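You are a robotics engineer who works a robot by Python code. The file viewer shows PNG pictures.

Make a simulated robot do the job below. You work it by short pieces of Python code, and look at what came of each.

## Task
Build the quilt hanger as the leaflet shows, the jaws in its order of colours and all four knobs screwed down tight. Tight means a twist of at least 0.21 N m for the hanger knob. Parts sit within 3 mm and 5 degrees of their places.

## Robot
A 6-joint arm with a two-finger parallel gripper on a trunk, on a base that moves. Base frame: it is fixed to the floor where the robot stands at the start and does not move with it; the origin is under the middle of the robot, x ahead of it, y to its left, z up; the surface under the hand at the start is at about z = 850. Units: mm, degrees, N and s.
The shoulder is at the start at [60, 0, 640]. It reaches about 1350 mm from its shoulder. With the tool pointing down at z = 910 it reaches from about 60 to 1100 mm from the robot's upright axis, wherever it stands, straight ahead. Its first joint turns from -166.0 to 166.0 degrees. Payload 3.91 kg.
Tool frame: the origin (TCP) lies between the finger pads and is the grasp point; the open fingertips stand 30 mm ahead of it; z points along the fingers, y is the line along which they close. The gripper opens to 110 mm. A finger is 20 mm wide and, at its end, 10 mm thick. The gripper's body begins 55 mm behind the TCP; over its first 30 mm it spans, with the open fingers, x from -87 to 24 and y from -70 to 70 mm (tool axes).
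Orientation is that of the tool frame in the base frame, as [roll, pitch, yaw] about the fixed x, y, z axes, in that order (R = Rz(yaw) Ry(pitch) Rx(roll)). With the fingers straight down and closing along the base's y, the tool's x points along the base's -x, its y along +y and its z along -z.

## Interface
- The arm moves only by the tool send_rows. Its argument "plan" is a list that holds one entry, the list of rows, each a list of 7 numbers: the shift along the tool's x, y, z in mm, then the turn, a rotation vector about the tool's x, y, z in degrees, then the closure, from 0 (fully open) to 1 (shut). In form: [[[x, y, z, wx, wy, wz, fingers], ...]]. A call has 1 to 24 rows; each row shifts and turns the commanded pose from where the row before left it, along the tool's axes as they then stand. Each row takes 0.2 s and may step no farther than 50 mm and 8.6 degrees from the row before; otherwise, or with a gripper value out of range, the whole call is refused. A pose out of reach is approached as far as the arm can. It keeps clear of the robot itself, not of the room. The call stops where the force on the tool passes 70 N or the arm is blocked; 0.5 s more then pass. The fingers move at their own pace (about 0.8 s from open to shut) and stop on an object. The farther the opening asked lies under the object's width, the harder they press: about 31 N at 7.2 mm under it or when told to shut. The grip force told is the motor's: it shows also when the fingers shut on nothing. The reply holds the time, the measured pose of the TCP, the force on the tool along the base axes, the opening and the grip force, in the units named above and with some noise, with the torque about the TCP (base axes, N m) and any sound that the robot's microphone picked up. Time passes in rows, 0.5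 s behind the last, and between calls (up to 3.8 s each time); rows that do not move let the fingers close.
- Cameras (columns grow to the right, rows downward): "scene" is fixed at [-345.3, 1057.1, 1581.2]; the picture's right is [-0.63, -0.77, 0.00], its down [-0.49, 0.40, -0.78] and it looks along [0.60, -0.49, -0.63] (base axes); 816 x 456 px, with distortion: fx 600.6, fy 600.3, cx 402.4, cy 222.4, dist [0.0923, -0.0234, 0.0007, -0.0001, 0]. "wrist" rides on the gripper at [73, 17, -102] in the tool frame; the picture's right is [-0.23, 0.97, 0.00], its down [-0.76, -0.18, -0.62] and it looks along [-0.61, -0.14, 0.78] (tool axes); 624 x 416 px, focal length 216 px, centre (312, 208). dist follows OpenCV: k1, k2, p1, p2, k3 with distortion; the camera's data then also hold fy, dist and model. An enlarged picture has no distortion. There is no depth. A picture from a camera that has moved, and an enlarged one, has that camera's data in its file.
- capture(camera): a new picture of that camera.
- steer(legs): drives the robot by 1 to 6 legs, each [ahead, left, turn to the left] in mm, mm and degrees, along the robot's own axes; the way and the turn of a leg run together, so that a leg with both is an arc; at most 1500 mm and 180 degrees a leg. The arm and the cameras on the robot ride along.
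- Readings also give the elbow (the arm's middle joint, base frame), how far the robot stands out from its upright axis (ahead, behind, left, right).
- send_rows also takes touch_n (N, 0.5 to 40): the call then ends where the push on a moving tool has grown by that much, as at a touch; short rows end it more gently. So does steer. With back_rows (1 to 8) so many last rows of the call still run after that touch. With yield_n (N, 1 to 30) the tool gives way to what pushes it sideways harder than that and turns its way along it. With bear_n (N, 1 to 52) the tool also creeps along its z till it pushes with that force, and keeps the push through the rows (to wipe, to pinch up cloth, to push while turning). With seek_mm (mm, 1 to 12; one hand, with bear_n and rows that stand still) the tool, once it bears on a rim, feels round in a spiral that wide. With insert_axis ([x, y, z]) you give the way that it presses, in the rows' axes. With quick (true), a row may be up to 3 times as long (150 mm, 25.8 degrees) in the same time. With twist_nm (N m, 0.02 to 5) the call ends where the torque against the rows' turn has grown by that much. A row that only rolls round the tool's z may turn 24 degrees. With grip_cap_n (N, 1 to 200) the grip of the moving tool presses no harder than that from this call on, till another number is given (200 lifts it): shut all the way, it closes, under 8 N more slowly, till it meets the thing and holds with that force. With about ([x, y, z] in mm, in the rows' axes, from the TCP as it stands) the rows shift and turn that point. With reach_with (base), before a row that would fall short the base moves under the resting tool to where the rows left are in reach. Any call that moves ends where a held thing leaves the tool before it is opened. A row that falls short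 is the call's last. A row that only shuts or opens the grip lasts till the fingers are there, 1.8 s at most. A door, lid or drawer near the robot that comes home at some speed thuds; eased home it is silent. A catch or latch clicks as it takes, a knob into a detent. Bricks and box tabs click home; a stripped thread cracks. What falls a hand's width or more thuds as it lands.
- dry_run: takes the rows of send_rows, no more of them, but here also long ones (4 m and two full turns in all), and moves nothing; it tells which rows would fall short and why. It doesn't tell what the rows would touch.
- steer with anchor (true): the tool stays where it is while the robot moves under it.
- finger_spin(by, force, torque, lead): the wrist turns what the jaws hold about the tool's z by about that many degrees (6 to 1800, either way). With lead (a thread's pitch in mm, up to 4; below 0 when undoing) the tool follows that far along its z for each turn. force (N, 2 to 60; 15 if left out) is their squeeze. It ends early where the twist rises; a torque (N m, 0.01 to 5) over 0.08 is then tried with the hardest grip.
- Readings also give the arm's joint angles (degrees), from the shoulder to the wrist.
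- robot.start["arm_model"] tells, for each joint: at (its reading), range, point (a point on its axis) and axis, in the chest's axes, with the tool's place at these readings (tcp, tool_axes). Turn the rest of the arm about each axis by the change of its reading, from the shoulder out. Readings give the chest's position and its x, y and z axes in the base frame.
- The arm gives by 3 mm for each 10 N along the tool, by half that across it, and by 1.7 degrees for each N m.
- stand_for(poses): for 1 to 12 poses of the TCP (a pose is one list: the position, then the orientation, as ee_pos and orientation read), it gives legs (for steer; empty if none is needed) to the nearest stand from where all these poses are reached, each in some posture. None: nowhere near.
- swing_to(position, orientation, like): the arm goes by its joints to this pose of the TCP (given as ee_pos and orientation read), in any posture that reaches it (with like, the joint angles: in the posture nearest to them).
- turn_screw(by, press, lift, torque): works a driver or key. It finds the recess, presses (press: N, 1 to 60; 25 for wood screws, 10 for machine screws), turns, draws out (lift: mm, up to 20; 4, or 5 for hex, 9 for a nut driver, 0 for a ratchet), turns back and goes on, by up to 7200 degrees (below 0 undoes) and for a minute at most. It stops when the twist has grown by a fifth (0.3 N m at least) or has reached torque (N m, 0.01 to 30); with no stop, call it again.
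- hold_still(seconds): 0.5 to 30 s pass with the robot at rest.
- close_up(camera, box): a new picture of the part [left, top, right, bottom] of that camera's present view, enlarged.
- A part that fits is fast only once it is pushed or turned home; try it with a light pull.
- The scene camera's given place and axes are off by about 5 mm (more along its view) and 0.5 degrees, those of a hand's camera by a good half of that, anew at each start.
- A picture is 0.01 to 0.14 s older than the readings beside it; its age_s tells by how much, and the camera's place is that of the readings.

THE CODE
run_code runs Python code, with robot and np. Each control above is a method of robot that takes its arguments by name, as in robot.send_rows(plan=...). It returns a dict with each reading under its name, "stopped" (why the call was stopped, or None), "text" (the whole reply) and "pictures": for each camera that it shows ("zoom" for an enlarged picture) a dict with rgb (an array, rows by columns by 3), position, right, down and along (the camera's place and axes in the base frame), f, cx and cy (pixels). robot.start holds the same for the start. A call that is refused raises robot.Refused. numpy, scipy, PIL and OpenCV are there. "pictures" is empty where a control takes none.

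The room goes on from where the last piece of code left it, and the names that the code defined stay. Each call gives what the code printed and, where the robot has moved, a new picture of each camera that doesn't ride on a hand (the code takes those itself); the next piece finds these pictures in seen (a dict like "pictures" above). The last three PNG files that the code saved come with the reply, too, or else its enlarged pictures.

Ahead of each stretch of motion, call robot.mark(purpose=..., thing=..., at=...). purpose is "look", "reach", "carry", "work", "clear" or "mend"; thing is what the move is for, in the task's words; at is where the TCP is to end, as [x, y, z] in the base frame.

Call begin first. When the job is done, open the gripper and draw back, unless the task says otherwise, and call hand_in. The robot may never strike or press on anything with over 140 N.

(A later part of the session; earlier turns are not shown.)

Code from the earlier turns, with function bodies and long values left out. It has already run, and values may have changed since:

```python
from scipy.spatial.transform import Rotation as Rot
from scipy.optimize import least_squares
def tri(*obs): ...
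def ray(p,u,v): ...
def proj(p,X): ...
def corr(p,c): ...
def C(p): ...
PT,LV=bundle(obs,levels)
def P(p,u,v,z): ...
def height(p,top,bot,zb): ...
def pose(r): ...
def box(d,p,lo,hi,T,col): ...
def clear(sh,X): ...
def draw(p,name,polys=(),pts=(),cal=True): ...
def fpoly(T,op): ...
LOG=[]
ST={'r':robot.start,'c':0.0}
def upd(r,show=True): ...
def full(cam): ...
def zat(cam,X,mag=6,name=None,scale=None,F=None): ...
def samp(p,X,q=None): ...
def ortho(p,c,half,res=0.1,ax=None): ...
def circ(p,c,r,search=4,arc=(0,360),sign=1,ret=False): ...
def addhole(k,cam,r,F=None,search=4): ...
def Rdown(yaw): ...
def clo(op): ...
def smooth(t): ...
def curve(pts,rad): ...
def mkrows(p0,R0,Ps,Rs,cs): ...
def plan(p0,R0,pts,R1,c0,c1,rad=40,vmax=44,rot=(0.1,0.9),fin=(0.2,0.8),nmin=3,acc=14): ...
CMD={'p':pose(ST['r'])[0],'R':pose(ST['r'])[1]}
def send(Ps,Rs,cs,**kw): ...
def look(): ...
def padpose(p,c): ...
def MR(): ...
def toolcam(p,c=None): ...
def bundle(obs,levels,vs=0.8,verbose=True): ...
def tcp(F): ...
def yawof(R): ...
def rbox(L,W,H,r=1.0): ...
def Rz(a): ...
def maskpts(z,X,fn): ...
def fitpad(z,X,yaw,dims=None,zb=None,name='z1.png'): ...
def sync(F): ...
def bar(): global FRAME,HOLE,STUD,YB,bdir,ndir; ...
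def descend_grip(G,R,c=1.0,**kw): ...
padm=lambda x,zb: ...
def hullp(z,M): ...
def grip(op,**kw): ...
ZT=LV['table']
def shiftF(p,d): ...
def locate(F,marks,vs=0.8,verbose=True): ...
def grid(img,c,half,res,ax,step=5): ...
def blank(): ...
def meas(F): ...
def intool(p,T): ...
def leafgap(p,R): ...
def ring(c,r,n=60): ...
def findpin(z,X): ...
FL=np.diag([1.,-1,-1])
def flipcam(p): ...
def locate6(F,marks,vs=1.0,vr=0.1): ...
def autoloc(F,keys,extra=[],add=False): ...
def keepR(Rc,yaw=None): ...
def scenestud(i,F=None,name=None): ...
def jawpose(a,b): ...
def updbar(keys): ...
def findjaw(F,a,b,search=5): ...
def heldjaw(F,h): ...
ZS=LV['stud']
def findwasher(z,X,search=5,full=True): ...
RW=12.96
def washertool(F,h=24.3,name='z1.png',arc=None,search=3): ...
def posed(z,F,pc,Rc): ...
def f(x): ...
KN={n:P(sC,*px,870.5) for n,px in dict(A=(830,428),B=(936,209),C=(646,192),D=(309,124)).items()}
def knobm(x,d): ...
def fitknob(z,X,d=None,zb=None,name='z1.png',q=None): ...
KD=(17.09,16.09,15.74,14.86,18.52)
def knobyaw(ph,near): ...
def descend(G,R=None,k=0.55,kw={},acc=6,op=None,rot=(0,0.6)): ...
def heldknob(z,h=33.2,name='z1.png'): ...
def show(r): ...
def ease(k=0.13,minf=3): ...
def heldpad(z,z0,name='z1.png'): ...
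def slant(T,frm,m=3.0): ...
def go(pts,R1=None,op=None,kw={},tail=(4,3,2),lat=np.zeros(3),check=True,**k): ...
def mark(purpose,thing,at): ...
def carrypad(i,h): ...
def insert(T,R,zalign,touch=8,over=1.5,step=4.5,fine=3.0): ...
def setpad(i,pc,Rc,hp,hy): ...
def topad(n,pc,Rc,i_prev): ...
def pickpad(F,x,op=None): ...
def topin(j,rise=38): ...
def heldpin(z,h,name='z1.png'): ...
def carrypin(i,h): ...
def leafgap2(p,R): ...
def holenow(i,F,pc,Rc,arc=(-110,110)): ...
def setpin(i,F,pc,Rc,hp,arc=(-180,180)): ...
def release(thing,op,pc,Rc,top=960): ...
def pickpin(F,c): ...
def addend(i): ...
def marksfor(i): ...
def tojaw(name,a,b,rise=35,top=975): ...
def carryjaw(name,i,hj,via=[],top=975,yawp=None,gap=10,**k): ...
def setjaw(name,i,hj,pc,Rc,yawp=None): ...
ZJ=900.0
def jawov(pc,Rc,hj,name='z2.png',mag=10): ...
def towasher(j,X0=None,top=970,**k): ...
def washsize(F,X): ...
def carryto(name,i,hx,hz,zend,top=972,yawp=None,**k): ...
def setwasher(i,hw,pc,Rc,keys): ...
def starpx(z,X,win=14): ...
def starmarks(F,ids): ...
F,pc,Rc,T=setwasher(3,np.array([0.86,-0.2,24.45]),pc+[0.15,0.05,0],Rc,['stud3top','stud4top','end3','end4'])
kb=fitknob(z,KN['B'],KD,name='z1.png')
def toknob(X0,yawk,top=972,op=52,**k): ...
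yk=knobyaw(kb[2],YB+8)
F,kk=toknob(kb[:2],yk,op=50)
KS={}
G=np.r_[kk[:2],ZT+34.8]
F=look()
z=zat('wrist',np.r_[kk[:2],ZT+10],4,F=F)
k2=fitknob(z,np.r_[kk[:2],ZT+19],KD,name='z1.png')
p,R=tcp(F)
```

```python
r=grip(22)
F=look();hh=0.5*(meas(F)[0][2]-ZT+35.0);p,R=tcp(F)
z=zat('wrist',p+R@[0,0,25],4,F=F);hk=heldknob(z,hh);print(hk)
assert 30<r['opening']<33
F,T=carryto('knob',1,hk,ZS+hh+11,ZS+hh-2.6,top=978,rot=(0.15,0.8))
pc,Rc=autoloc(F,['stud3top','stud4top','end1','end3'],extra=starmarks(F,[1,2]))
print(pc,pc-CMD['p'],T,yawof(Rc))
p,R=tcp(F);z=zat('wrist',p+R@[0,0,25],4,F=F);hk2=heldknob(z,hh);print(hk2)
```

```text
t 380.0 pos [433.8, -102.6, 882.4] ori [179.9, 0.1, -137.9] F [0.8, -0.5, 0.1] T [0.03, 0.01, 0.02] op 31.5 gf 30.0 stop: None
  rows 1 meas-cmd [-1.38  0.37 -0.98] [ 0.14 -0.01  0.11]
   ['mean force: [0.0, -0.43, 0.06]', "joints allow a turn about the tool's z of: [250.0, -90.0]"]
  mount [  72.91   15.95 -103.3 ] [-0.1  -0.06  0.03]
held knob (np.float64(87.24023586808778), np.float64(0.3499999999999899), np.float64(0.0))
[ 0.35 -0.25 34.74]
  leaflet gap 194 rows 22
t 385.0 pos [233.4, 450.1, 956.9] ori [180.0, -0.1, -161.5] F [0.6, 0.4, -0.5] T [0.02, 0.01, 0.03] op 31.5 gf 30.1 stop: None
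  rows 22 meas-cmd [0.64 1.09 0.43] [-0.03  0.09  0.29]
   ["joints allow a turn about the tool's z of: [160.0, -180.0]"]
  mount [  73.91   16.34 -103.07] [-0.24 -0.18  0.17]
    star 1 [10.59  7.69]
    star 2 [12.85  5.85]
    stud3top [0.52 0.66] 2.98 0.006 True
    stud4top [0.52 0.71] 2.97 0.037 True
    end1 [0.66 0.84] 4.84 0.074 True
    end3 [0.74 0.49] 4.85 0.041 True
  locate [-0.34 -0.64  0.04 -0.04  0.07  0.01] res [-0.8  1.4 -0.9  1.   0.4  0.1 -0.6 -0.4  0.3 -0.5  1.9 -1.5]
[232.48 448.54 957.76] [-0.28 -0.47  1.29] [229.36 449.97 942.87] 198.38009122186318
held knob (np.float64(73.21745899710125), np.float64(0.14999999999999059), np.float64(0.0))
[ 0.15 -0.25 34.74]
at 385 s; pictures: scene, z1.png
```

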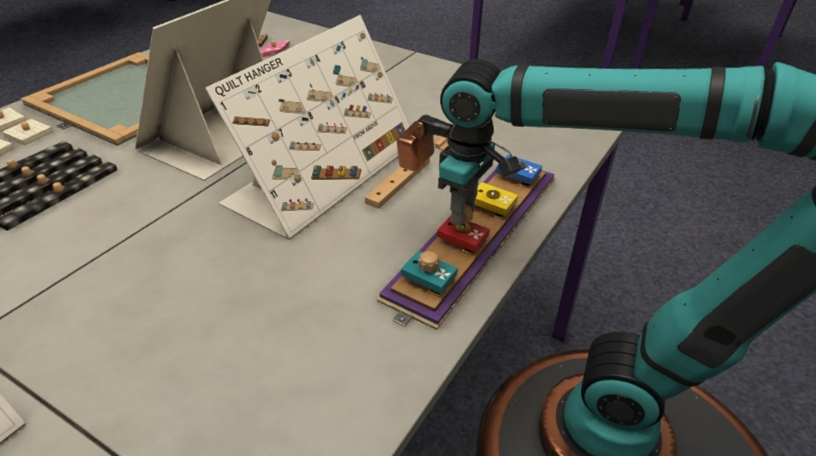

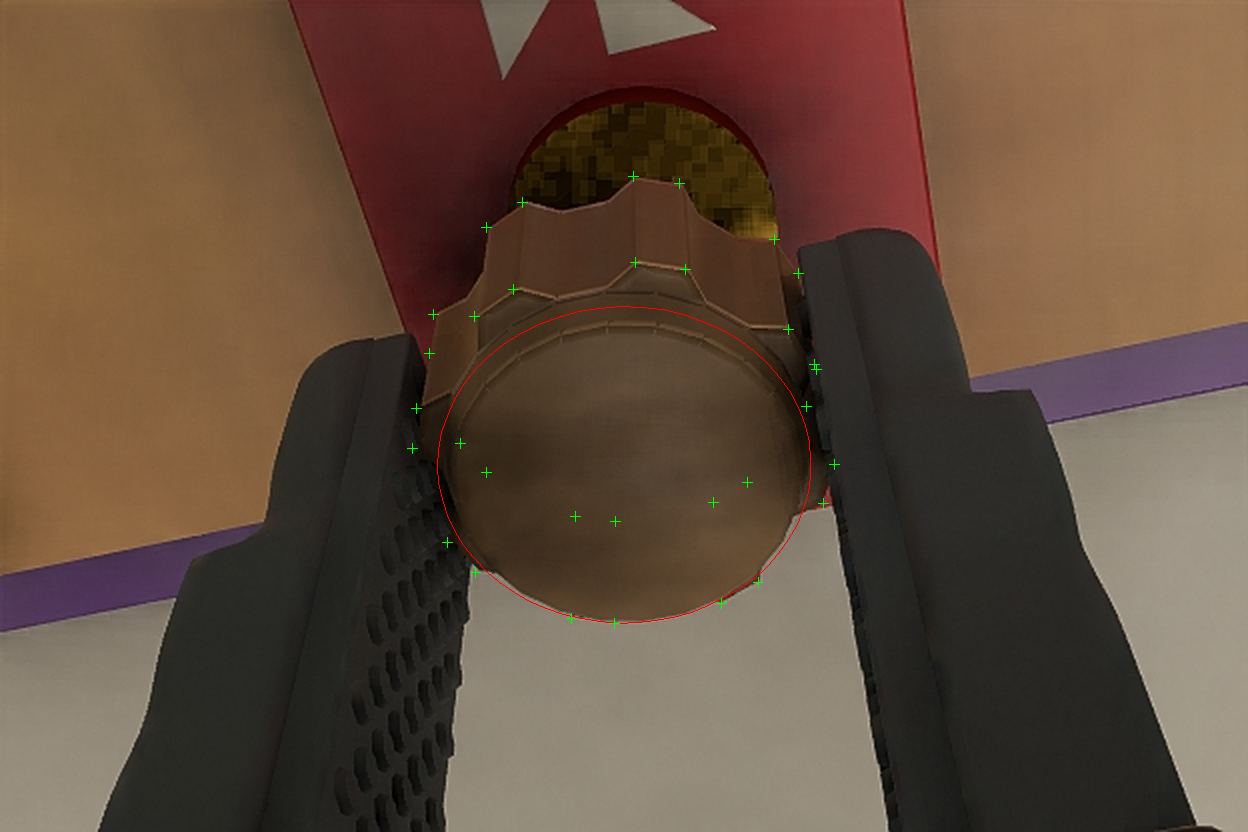

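```python
def setknob(i,hk,pc,Rc,keys,stars):
    CMD['p'],CMD['R']=pc.copy(),Rc
    R=Rdown(yawof(Rc));T=STUD[i]-R@hk;T[2]=ZS+hk[2]-2.6
    mark('carry','knob',T)
    r=insert(T,R,ZS+hk[2]+2.5,touch=5,over=3,step=3.2,fine=2.0);print(T)
    F=look();pc,Rc=autoloc(F,keys,extra=starmarks(F,stars));print(pc,pc-T,r['stopped'],'knob bottom',(pc+Rc@hk)-np.r_[STUD[i][:2],ZS])
    p,R=tcp(F);z=zat('wrist',p+R@[0,0,25],4,F=F);heldknob(z,hk[2]);zat('scene',np.r_[STUD[i][:2],ZS],10,'z2.png');return F,pc,Rc,T
F,pc,Rc,T=setknob(1,np.array([0.15,-0.27,34.74]),pc,Rc,['stud3top','stud4top','end1','end3'],[1,2])
```

```text
t 387.3 pos [229.2, 451.9, 944.5] ori [-179.9, 0.0, -161.5] F [0.3, -2.1, 0.4] T [-0.04, 0.01, -0.02] op 31.5 gf 29.9 stop: stopped in row 9: the force on the tool changed by as much as was asked; the commanded pose now lies on the row's line, as far along as the tool got
  rows 9 meas-cmd [0.04 1.97 4.63] [-0.09 -0.03  0.12]
   ["joints allow a turn about the tool's z of: [160.0, -180.0]", "stopped in row 9: the force on the tool changed by as much as was asked; the commanded pose now lies on the row's line, as far along as the tool got"]
[229.16 449.93 942.87]
  mount [  72.84   15.34 -102.93] [-0.38  0.02  0.2 ]
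    star 1 [12.29 14.12]
    star 2 [15.92  8.88]
    stud3top [0.79 0.69] 2.98 0.006 True
    stud4top [0.49 1.08] 2.96 0.035 True
    end1 [1.19 1.2 ] 4.87 0.094 False
    end3 [0.92 0.6 ] 4.84 0.042 True
  locate [-0.65 -0.52 -0.24 -0.14  0.04  0.02] res [-0.5 -0.1 -0.9  0.8  0.6 -0.1 -0.5  0.   1.5 -0.7]
[228.94 449.76 944.67] [-0.22 -0.17  1.8 ] stopped in row 9: the force on the tool changed by as much as was asked; the commanded pose now lies on the row's line, as far along as the tool got knob bottom [-0.3 -0.2 -0.8]
held knob (np.float64(76.03206514420467), np.float64(0.24999999999999023), np.float64(0.0))
at 387 s; pictures: scene, z1.png, z2.png
```

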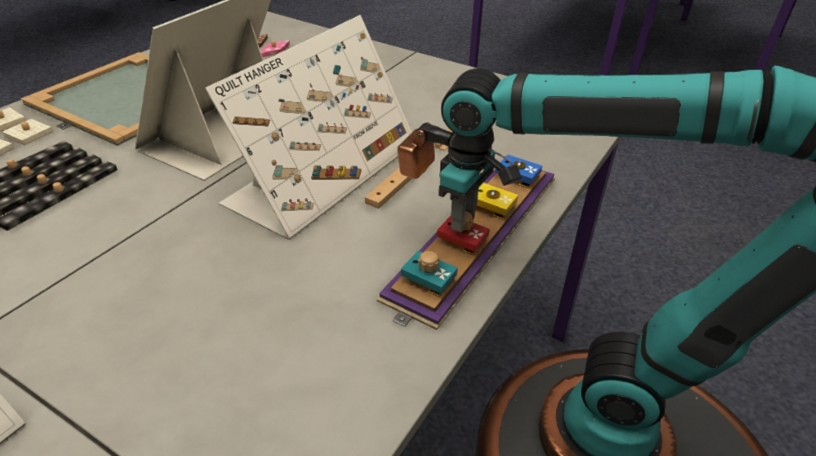

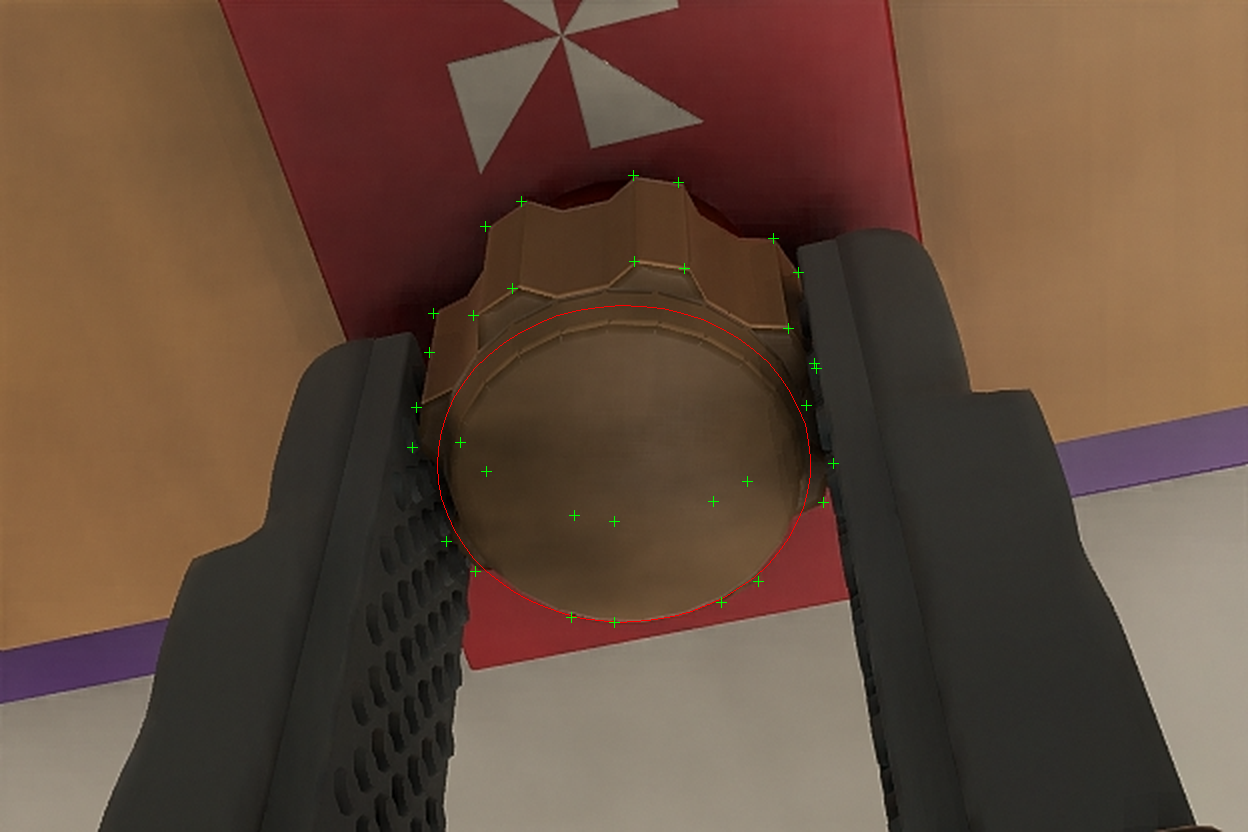

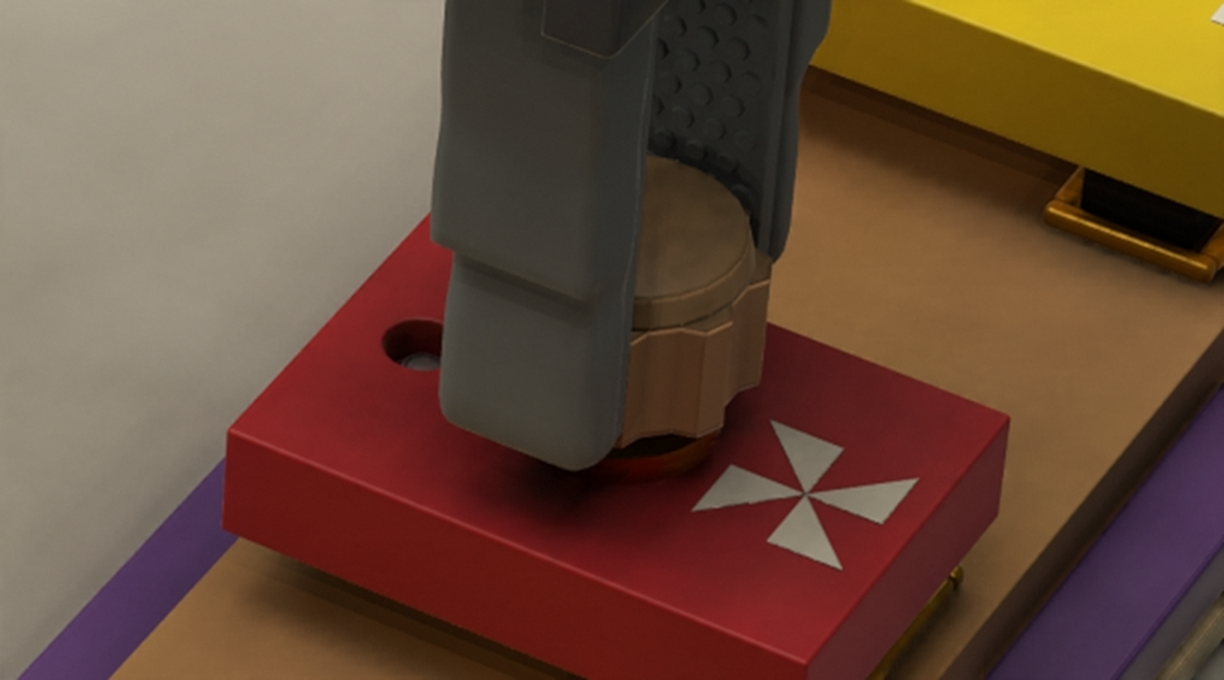

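```python
def firststroke(i,T,ws=(12,22,24,24,24,22)):
    mark('work','knob',np.r_[STUD[i][:2],T[2]-0.5])
    rows=[[0,0,0,0,0,float(w),float(ST['c'])] for w in ws]
    r=show(robot.send_rows(plan=[rows],bear_n=4,twist_nm=0.15));return r
r=firststroke(1,T)
F=look();print(meas(F)[0],meas(F)[0][2]-34.74-ZS)
p,R=tcp(F);z=zat('wrist',p+R@[0,0,25],4,F=F);heldknob(z,34.74);zat('scene',np.r_[STUD[1][:2],ZS],10,'z2.png')
```

```text
t 389.6 pos [228.5, 449.7, 943.5] ori [-179.9, 0.1, 70.4] F [-3.6, -5.2, 4.0] T [-0.06, 0.01, 0.03] op 31.5 gf 30.6 stop: None
   ['joint angles: [-29.4, -25.7, 0.0, 125.2, -0.1, 80.5, 138.9]', "joints allow a turn about the tool's z of: [30.0, -310.0]"]
  mount [  72.39   15.8  -103.35] [-0.28  0.01  0.08]
[227.76 449.62 944.12] -1.350968963074024
held knob (np.float64(97.97386744732081), np.float64(0.1999999999999904), np.float64(0.0))
at 390 s; pictures: scene, z1.png, z2.png
```

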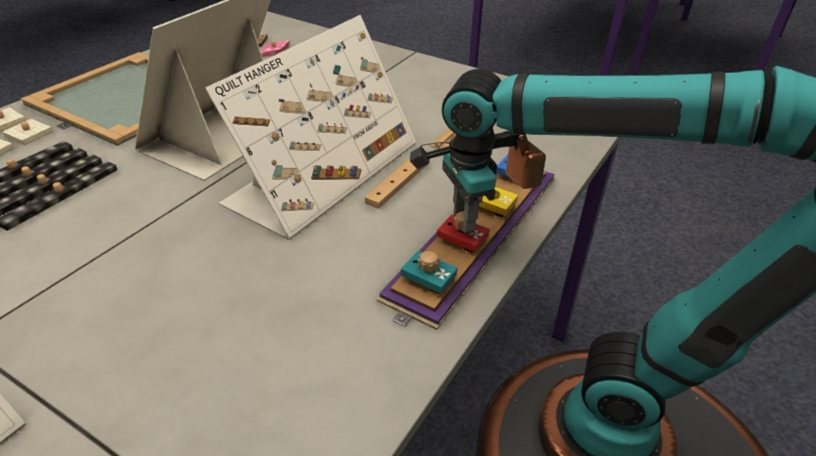

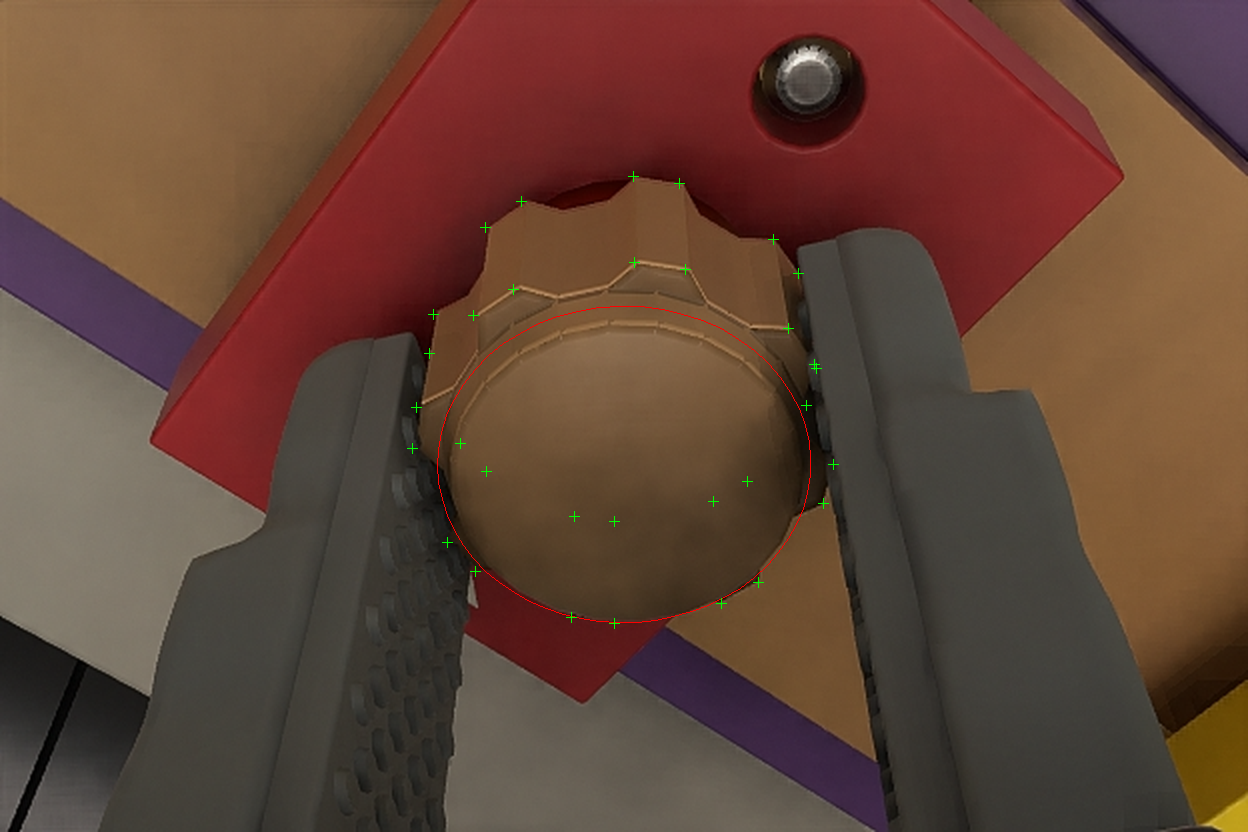

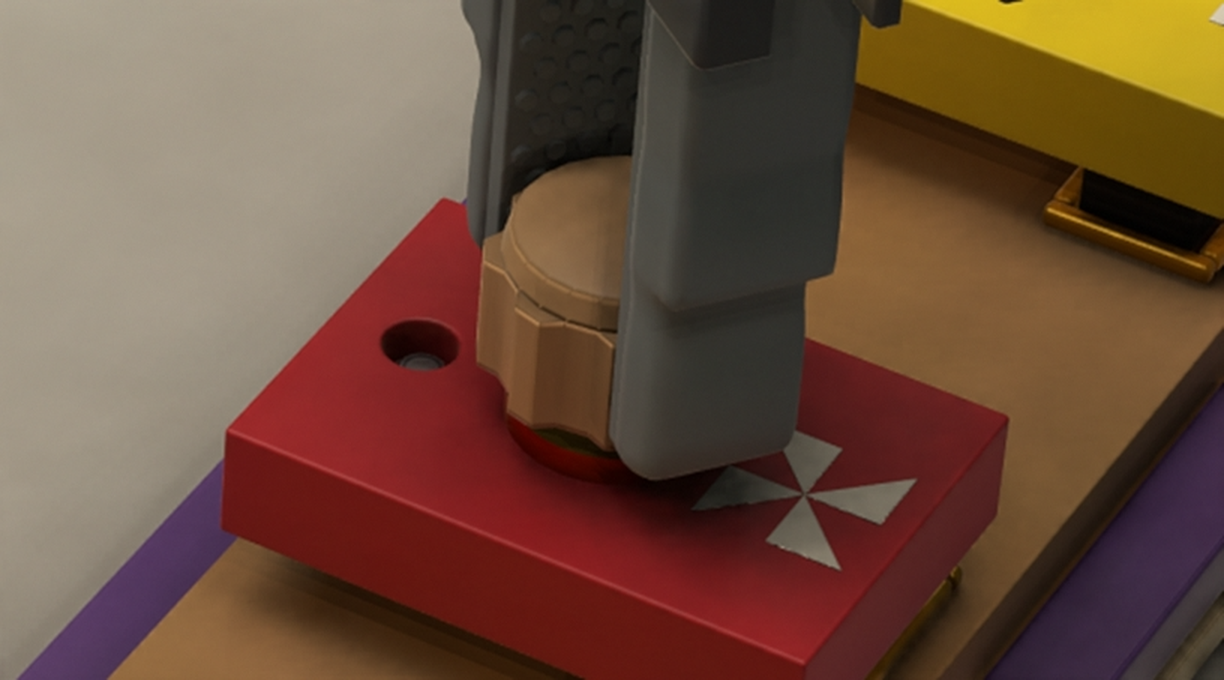

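```python
updbar(['stud3top','stud4top'])
z=zat('scene',np.r_[STUD[1][:2],ZS],14)
ph=yawof(tcp(F)[1])-90
M=knobm([STUD[1][0],STUD[1][1],ph,908.1],KD)
draw(z,'z2.png',[(ring(np.r_[STUD[1][:2],904],RW),'blue')],[(m,'lime') for m in M[:32]])
z=zat('scene',np.r_[STUD[0][:2],ZS],14)
k0=fitknob(z,np.r_[STUD[0][:2],915],KD,zb=903.6,name='z3.png');print(k0[:2]-STUD[0][:2])
```

```text
stud3top [ 0.08 -1.97] 2.7 0.262 False
    stud4top [ 2.02 -0.82] 2.87 0.374 False
knob [191.91 561.97   2.51] rms 226.37
[ 0.37 -1.85]
at 390 s; pictures: z2.png, z3.png
```

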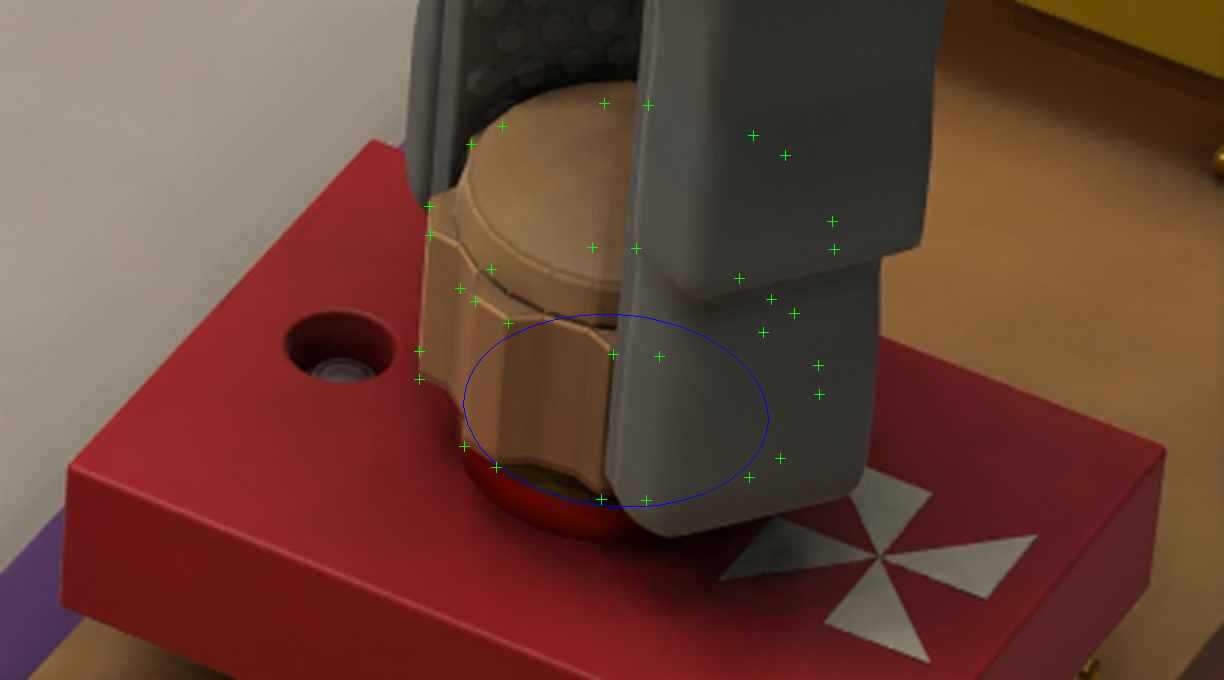

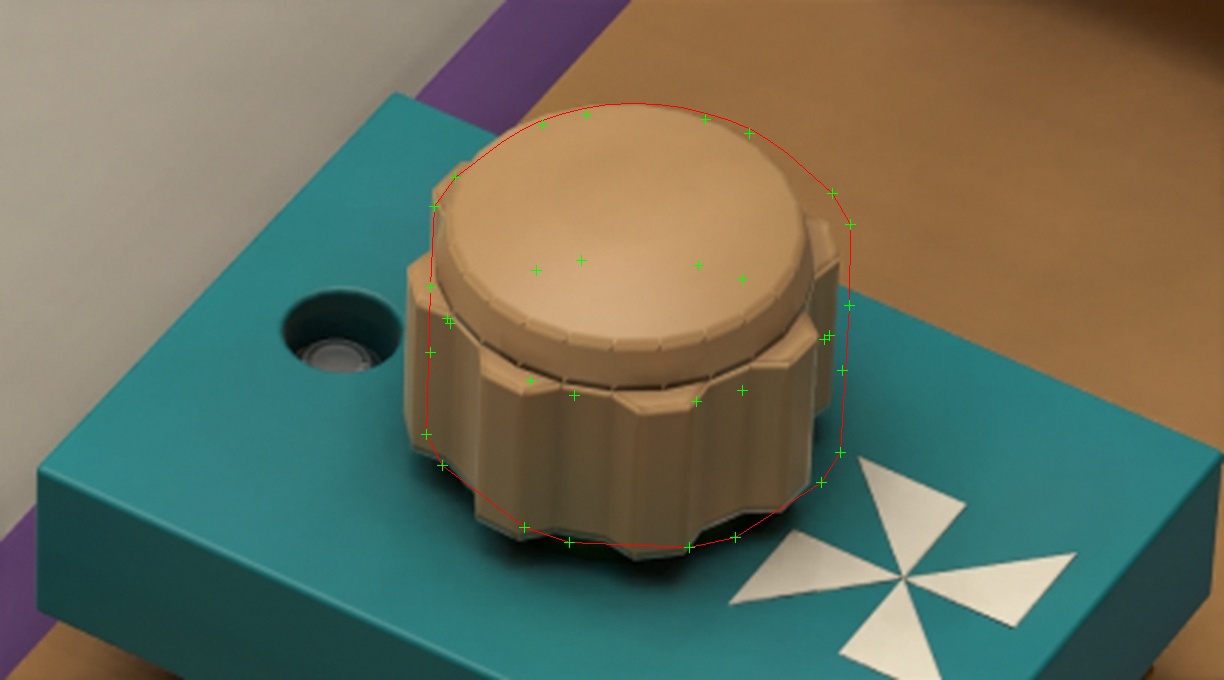

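```python
mark('work','knob',np.r_[STUD[1][:2],ZJ+4+34.7])
r=show(robot.finger_spin(by=1800,force=15,torque=0.32,lead=1.25))
zat('scene',np.r_[STUD[1][:2],ZS],10,'z2.png')
```

```text
t 449.4 pos [229.8, 449.5, 937.9] ori [-179.7, 0.9, 60.4] F [0.0, -0.9, 0.4] T [-0.02, 0.0, 0.02] op 49.5 gf 0.1 stop: None
   ['mean force: [-0.21, -0.52, -0.21]', 'joint angles: [-29.3, -25.4, 0.0, 125.5, -0.3, 80.6, 149.0]', 'fingers rolled: 910.0', 'strokes: 6']
at 449 s; pictures: scene, z2.png
```

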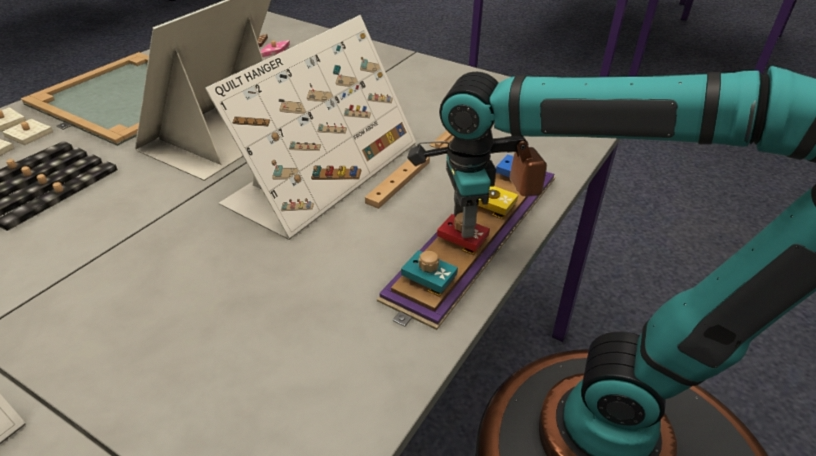

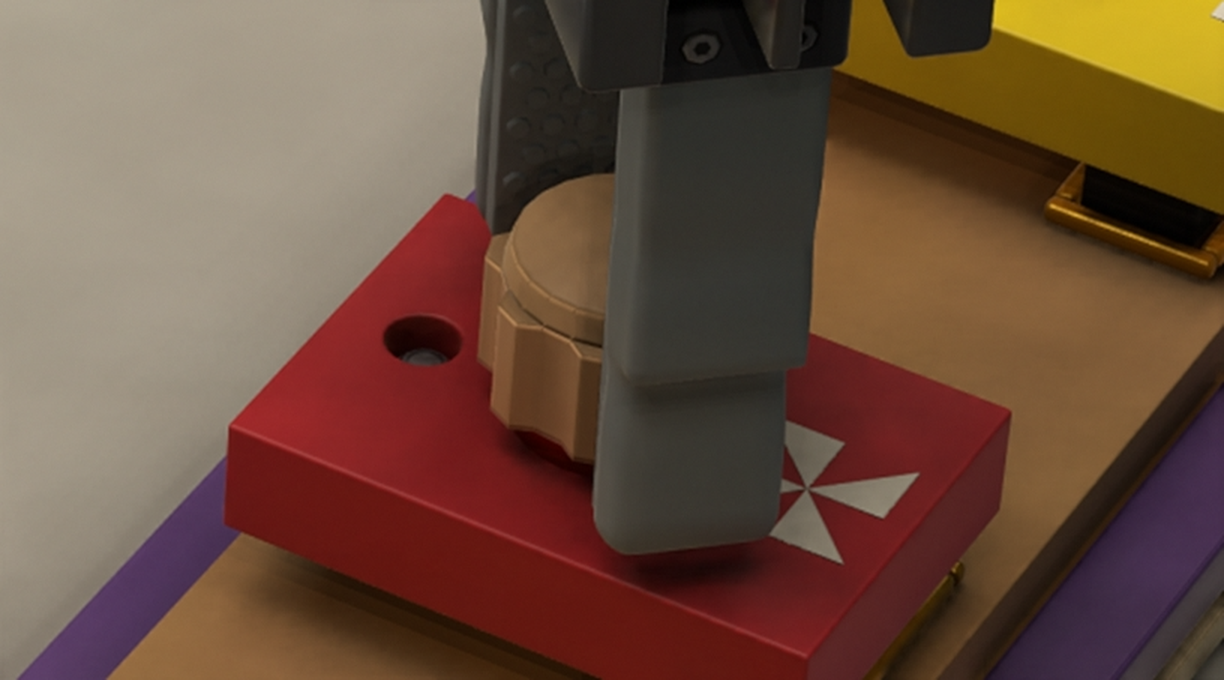

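```python
r=show(robot.finger_spin(by=1800,force=15,torque=0.32,lead=1.25))
zat('scene',np.r_[STUD[1][:2],ZS],10,'z2.png')
```

```text
t 511.8 pos [228.2, 451.1, 937.1] ori [-179.9, 0.7, 61.1] F [-0.4, -0.2, 0.3] T [-0.02, 0.0, 0.02] op 48.5 gf 0.0 stop: None
   ['mean force: [0.51, -0.04, 0.25]', 'joint angles: [-29.5, -25.4, 0.0, 125.7, -0.2, 80.4, 148.5]', 'fingers rolled: 900.0', 'strokes: 6']
at 512 s; pictures: scene, z2.png
```

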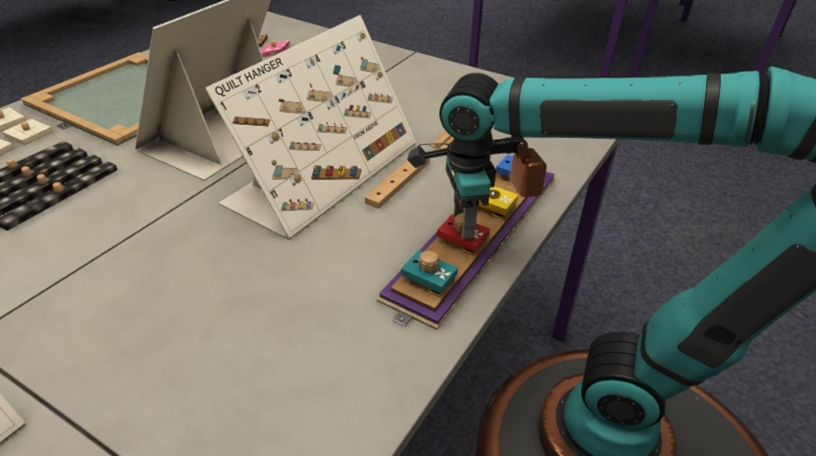

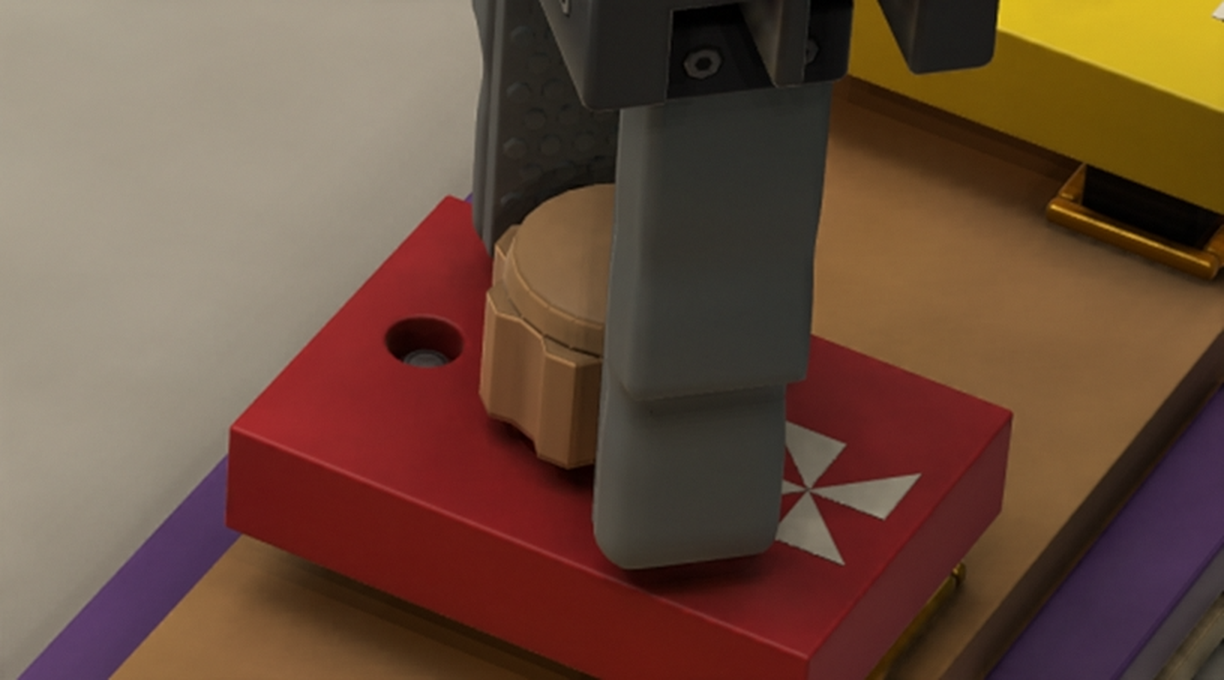

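```python
print(r['text'])
F=look();p,R=tcp(F);zat('wrist',p+R@[0,0,25],3,'z1.png',F=F)
z=zat('scene',np.r_[STUD[1][:2],ZS],14,'z2.png')
for i in(1,):
    X_=np.r_[HOLE[i][:2],ZJ];print(circ(zat('scene',X_,10),X_,4.85,2)[0]-PT['end2'])
print([ (l if isinstance(l,str) else type(l)) for l in LOG[-2:]])
```

```text
t: 511.8
ee_pos: [228.2, 451.1, 937.1]
orientation: [-179.9, 0.7, 61.1]
contact_force: [-0.4, -0.2, 0.3]
mean force: [0.51, -0.04, 0.25]
ft_torque: [-0.02, 0.0, 0.02]
opening: 48.5
grip_force: 0.0
joint angles: [-29.5, -25.4, 0.0, 125.7, -0.2, 80.4, 148.5]
elbow: [-244.1, 183.9, 1194.8]
robot x, y, heading: [-125.2, 287.7, -0.0]
stands out: [427.0, 305.0, 305.0, 305.0]
chest position: [-60.4, 288.6, 639.2]
chest axes: [[1.0, -0.0004, -0.0009], [0.0004, 1.0, 0.0], [0.0009, 0.0, 1.0]]
fingers rolled: 900.0
strokes: 6
  mount [  73.2    20.06 -103.44] [-0.06  0.06  0.13]
[ 0.49 -0.8   0.  ]
[<class 'dict'>, <class 'dict'>]
at 512 s; pictures: z1.png, z2.png
```

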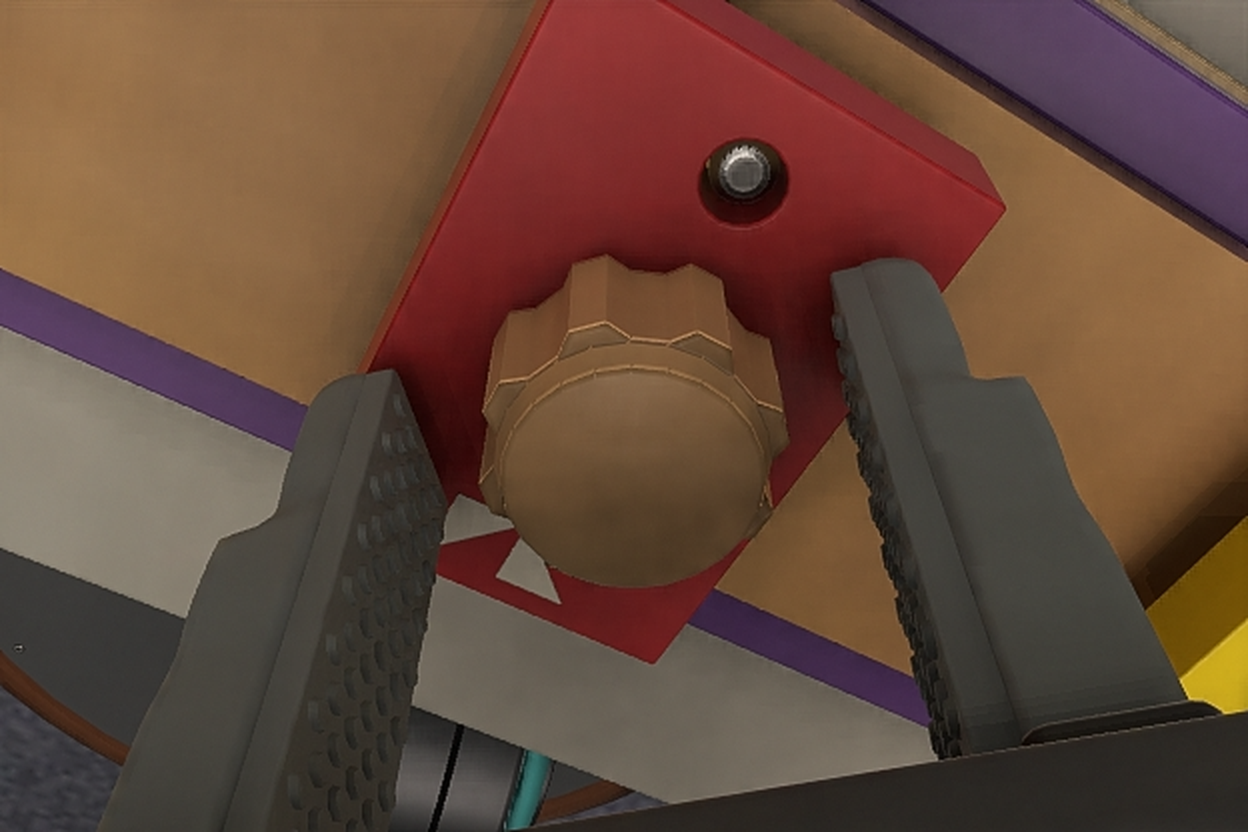

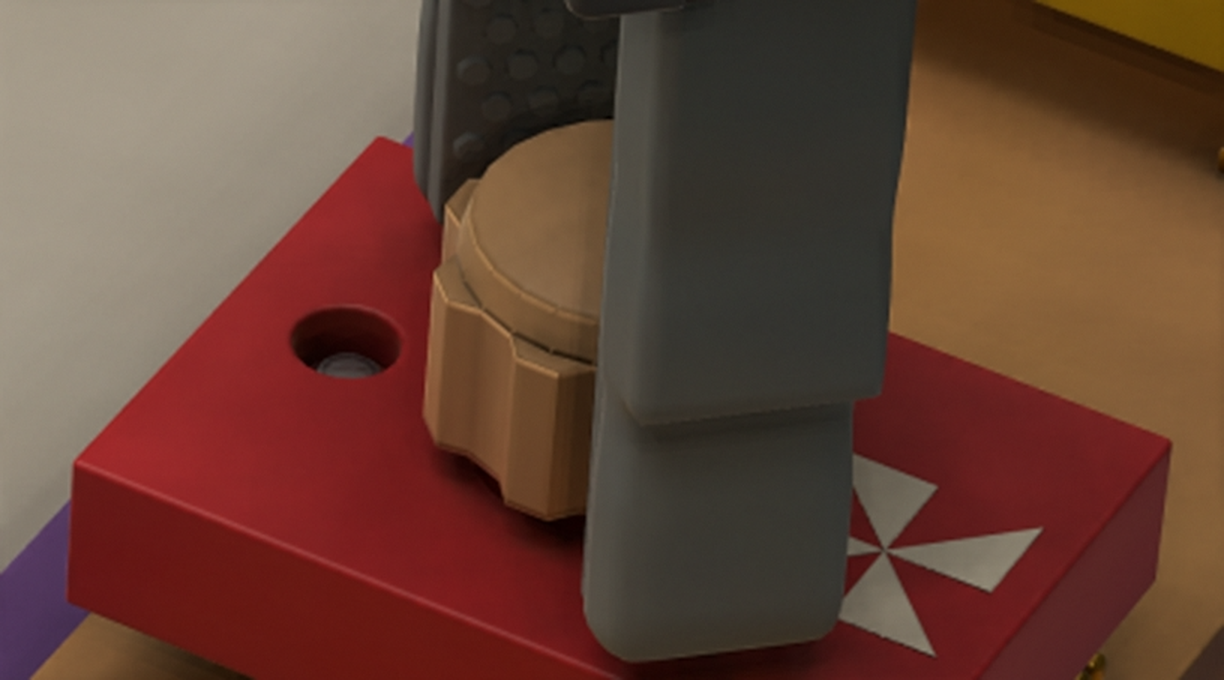

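```python
for l in LOG:
    t=l.get('text','')
    if 'rolled' in t: print(l['t'],l['stopped'],[x for x in t.split('\n') if x.split(':')[0] in('ee_pos','orientation','ft_torque','opening','fingers rolled','strokes') or 'twist' in x])
z=zat('wrist',p+R@[0,0,25],3,F=F);q=C(flipcam(z))
px=np.array([(572,263),(607,255),(691,264),(722,279),(566,331),(606,322),(697,331),(731,347),(508,314),(499,383)],float)
def ribfit(q,px,idx,x0):
    def f(x):
        M=knobm(x,KD);return (proj(q,M[idx])-px).ravel()
    s=least_squares(f,x0,loss='soft_l1');return s
M0=knobm([0,0,0,-33.5],KD);print(proj(q,M0[:32]).round())
```

```text
142.8 None ['ee_pos: [191.0, 564.6, 938.0]', 'orientation: [179.5, 0.2, 80.6]', 'ft_torque: [0.0, -0.02, -0.02]', 'opening: 48.7', 'fingers rolled: 890.0', 'strokes: 6']
197.1 the twist at the wrist rose to the torque asked for ['ee_pos: [188.7, 564.2, 937.2]', 'orientation: [-179.7, 0.3, -133.5]', 'ft_torque: [-0.01, 0.01, 0.02]', 'opening: 48.4', 'fingers rolled: 571.0', 'strokes: 6', 'stopped: the twist at the wrist rose to the torque asked for']
449.4 None ['ee_pos: [229.8, 449.5, 937.9]', 'orientation: [-179.7, 0.9, 60.4]', 'ft_torque: [-0.02, 0.0, 0.02]', 'opening: 49.5', 'fingers rolled: 910.0', 'strokes: 6']
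511.8 None ['ee_pos: [228.2, 451.1, 937.1]', 'orientation: [-179.9, 0.7, 61.1]', 'ft_torque: [-0.02, 0.0, 0.02]', 'opening: 48.5', 'fingers rolled: 900.0', 'strokes: 6']
[[634. 242.]
 [550. 261.]
 [522. 280.]
 [483. 346.]
 [480. 375.]
 [503. 443.]
 [523. 464.]
 [589. 498.]
 [619. 502.]
 [694. 487.]
 [719. 472.]
 [764. 415.]
 [772. 387.]
 [758. 315.]
 [740. 289.]
 [668. 247.]
 [635. 307.]
 [543. 328.]
 [513. 348.]
 [470. 417.]
 [467. 447.]
 [493. 518.]
 [515. 540.]
 [587. 575.]
 [619. 579.]
 [700. 564.]
 [728. 548.]
 [777. 489.]
 [785. 460.]
 [771. 384.]
 [751. 357.]
 [673. 313.]]
at 512 s; pictures: 925_zoom.png
```

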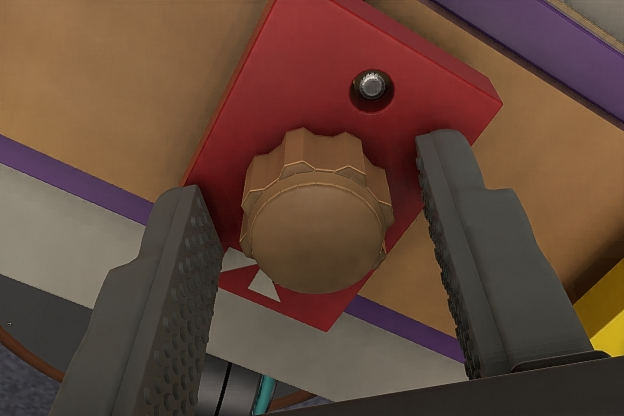

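```python
idx=[0,15,14,13,16,31,30,29,1,17]
s=ribfit(q,px,idx,[0,0,20,-33.5]);print(s.x,s.fun.round(1))
M=knobm(s.x,KD);draw(flipcam(z),'z1.png',pts=[(m,'lime') for m in M[:32]])
print(FL)
c=circ(flipcam(z),np.r_[s.x[:2]+26.1*np.array([np.cos(np.radians(-43)),np.sin(np.radians(-43))]),s.x[3]-4],4.85,4);print(c,np.linalg.norm(c[0][:2]-s.x[:2]))
print(meas(F))
```

```text
[ -1.34  -0.37  25.3  -33.39] [ 0.5  1.3 -1.2  0.1  0.6 -0.1 -0.7  0.5  2.2 -0.1 -1.4 -0.8  1.6 -0.5 -0.1 -0.1  0.2 -0.1 -1.   0.2]
[[ 1.  0.  0.]
 [ 0. -1.  0.]
 [ 0.  0. -1.]]
(array([ 18.63, -17.47, -37.39]), np.float64(4.9287932801397805), 0.03688170203231245) 26.29474251137966
(array([229.9 , 450.47, 937.77]), array([[ 0.48,  0.87, -0.01],
       [ 0.87, -0.48, -0.01],
       [-0.01, -0.  , -1.  ]]))
at 512 s; pictures: z1.png
```

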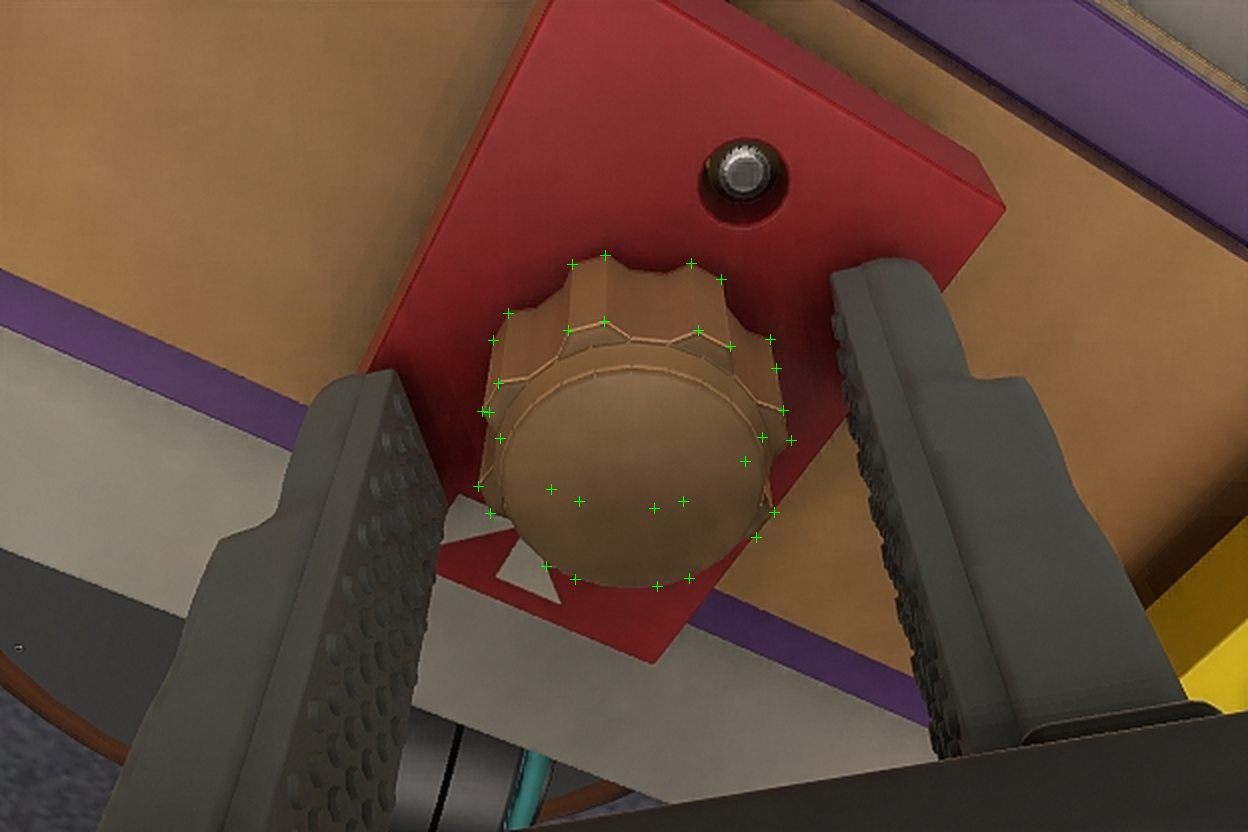

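```python
CMD['p'],CMD['R']=meas(F);ST['c']=clo(48.5)
p,R=CMD['p'],CMD['R'];K=p+R@(FL@np.r_[s.x[:2],s.x[3]])
R1=Rdown(yawof(R)+s.x[2]+45);G=K-R1@np.array([0,-0.25,33.6]);print(G,yawof(R1))
mark('work','knob',G)
w=Rot.from_matrix(R.T@R1).as_rotvec();print(np.degrees(w))
# the lean is taken out in a small first row, the rest only rolls
R0=Rdown(yawof(R)+6);dz=-(s.x[2]+45-6)
Rs=[R0]+[R0@Rot.from_rotvec([0,0,np.radians(dz*a)]).as_matrix() for a in(0.27,0.6,0.87,1)]
r=send([G]*5,Rs,[clo(48.5),clo(48.5),clo(46),clo(44),clo(42)])
F=look();p,R=tcp(F);z=zat('wrist',p+R@[0,0,25],4,F=F);print(heldknob(z,33.6))
```

```text
[229.49 449.03 937.99] 131.29459685642195
[ -0.54   0.4  -70.3 ]
t 513.6 pos [228.5, 449.7, 936.8] ori [-179.7, 0.1, 131.3] F [-0.3, 1.0, 0.1] T [-0.01, -0.03, 0.01] op 41.6 gf 0.1 stop: None
  rows 5 meas-cmd [-0.99  0.67 -1.19] [-0.27  0.16  0.01]
   ["joints allow a turn about the tool's z of: [90.0, -250.0]"]
  mount [  72.47   17.36 -104.42] [-0.23  0.08  0.04]
held knob (np.float64(51.13313658692508), np.float64(-0.050000000000008704), np.float64(0.0))
[-0.05 -0.25 33.6 ]
at 514 s; pictures: scene, z1.png
```

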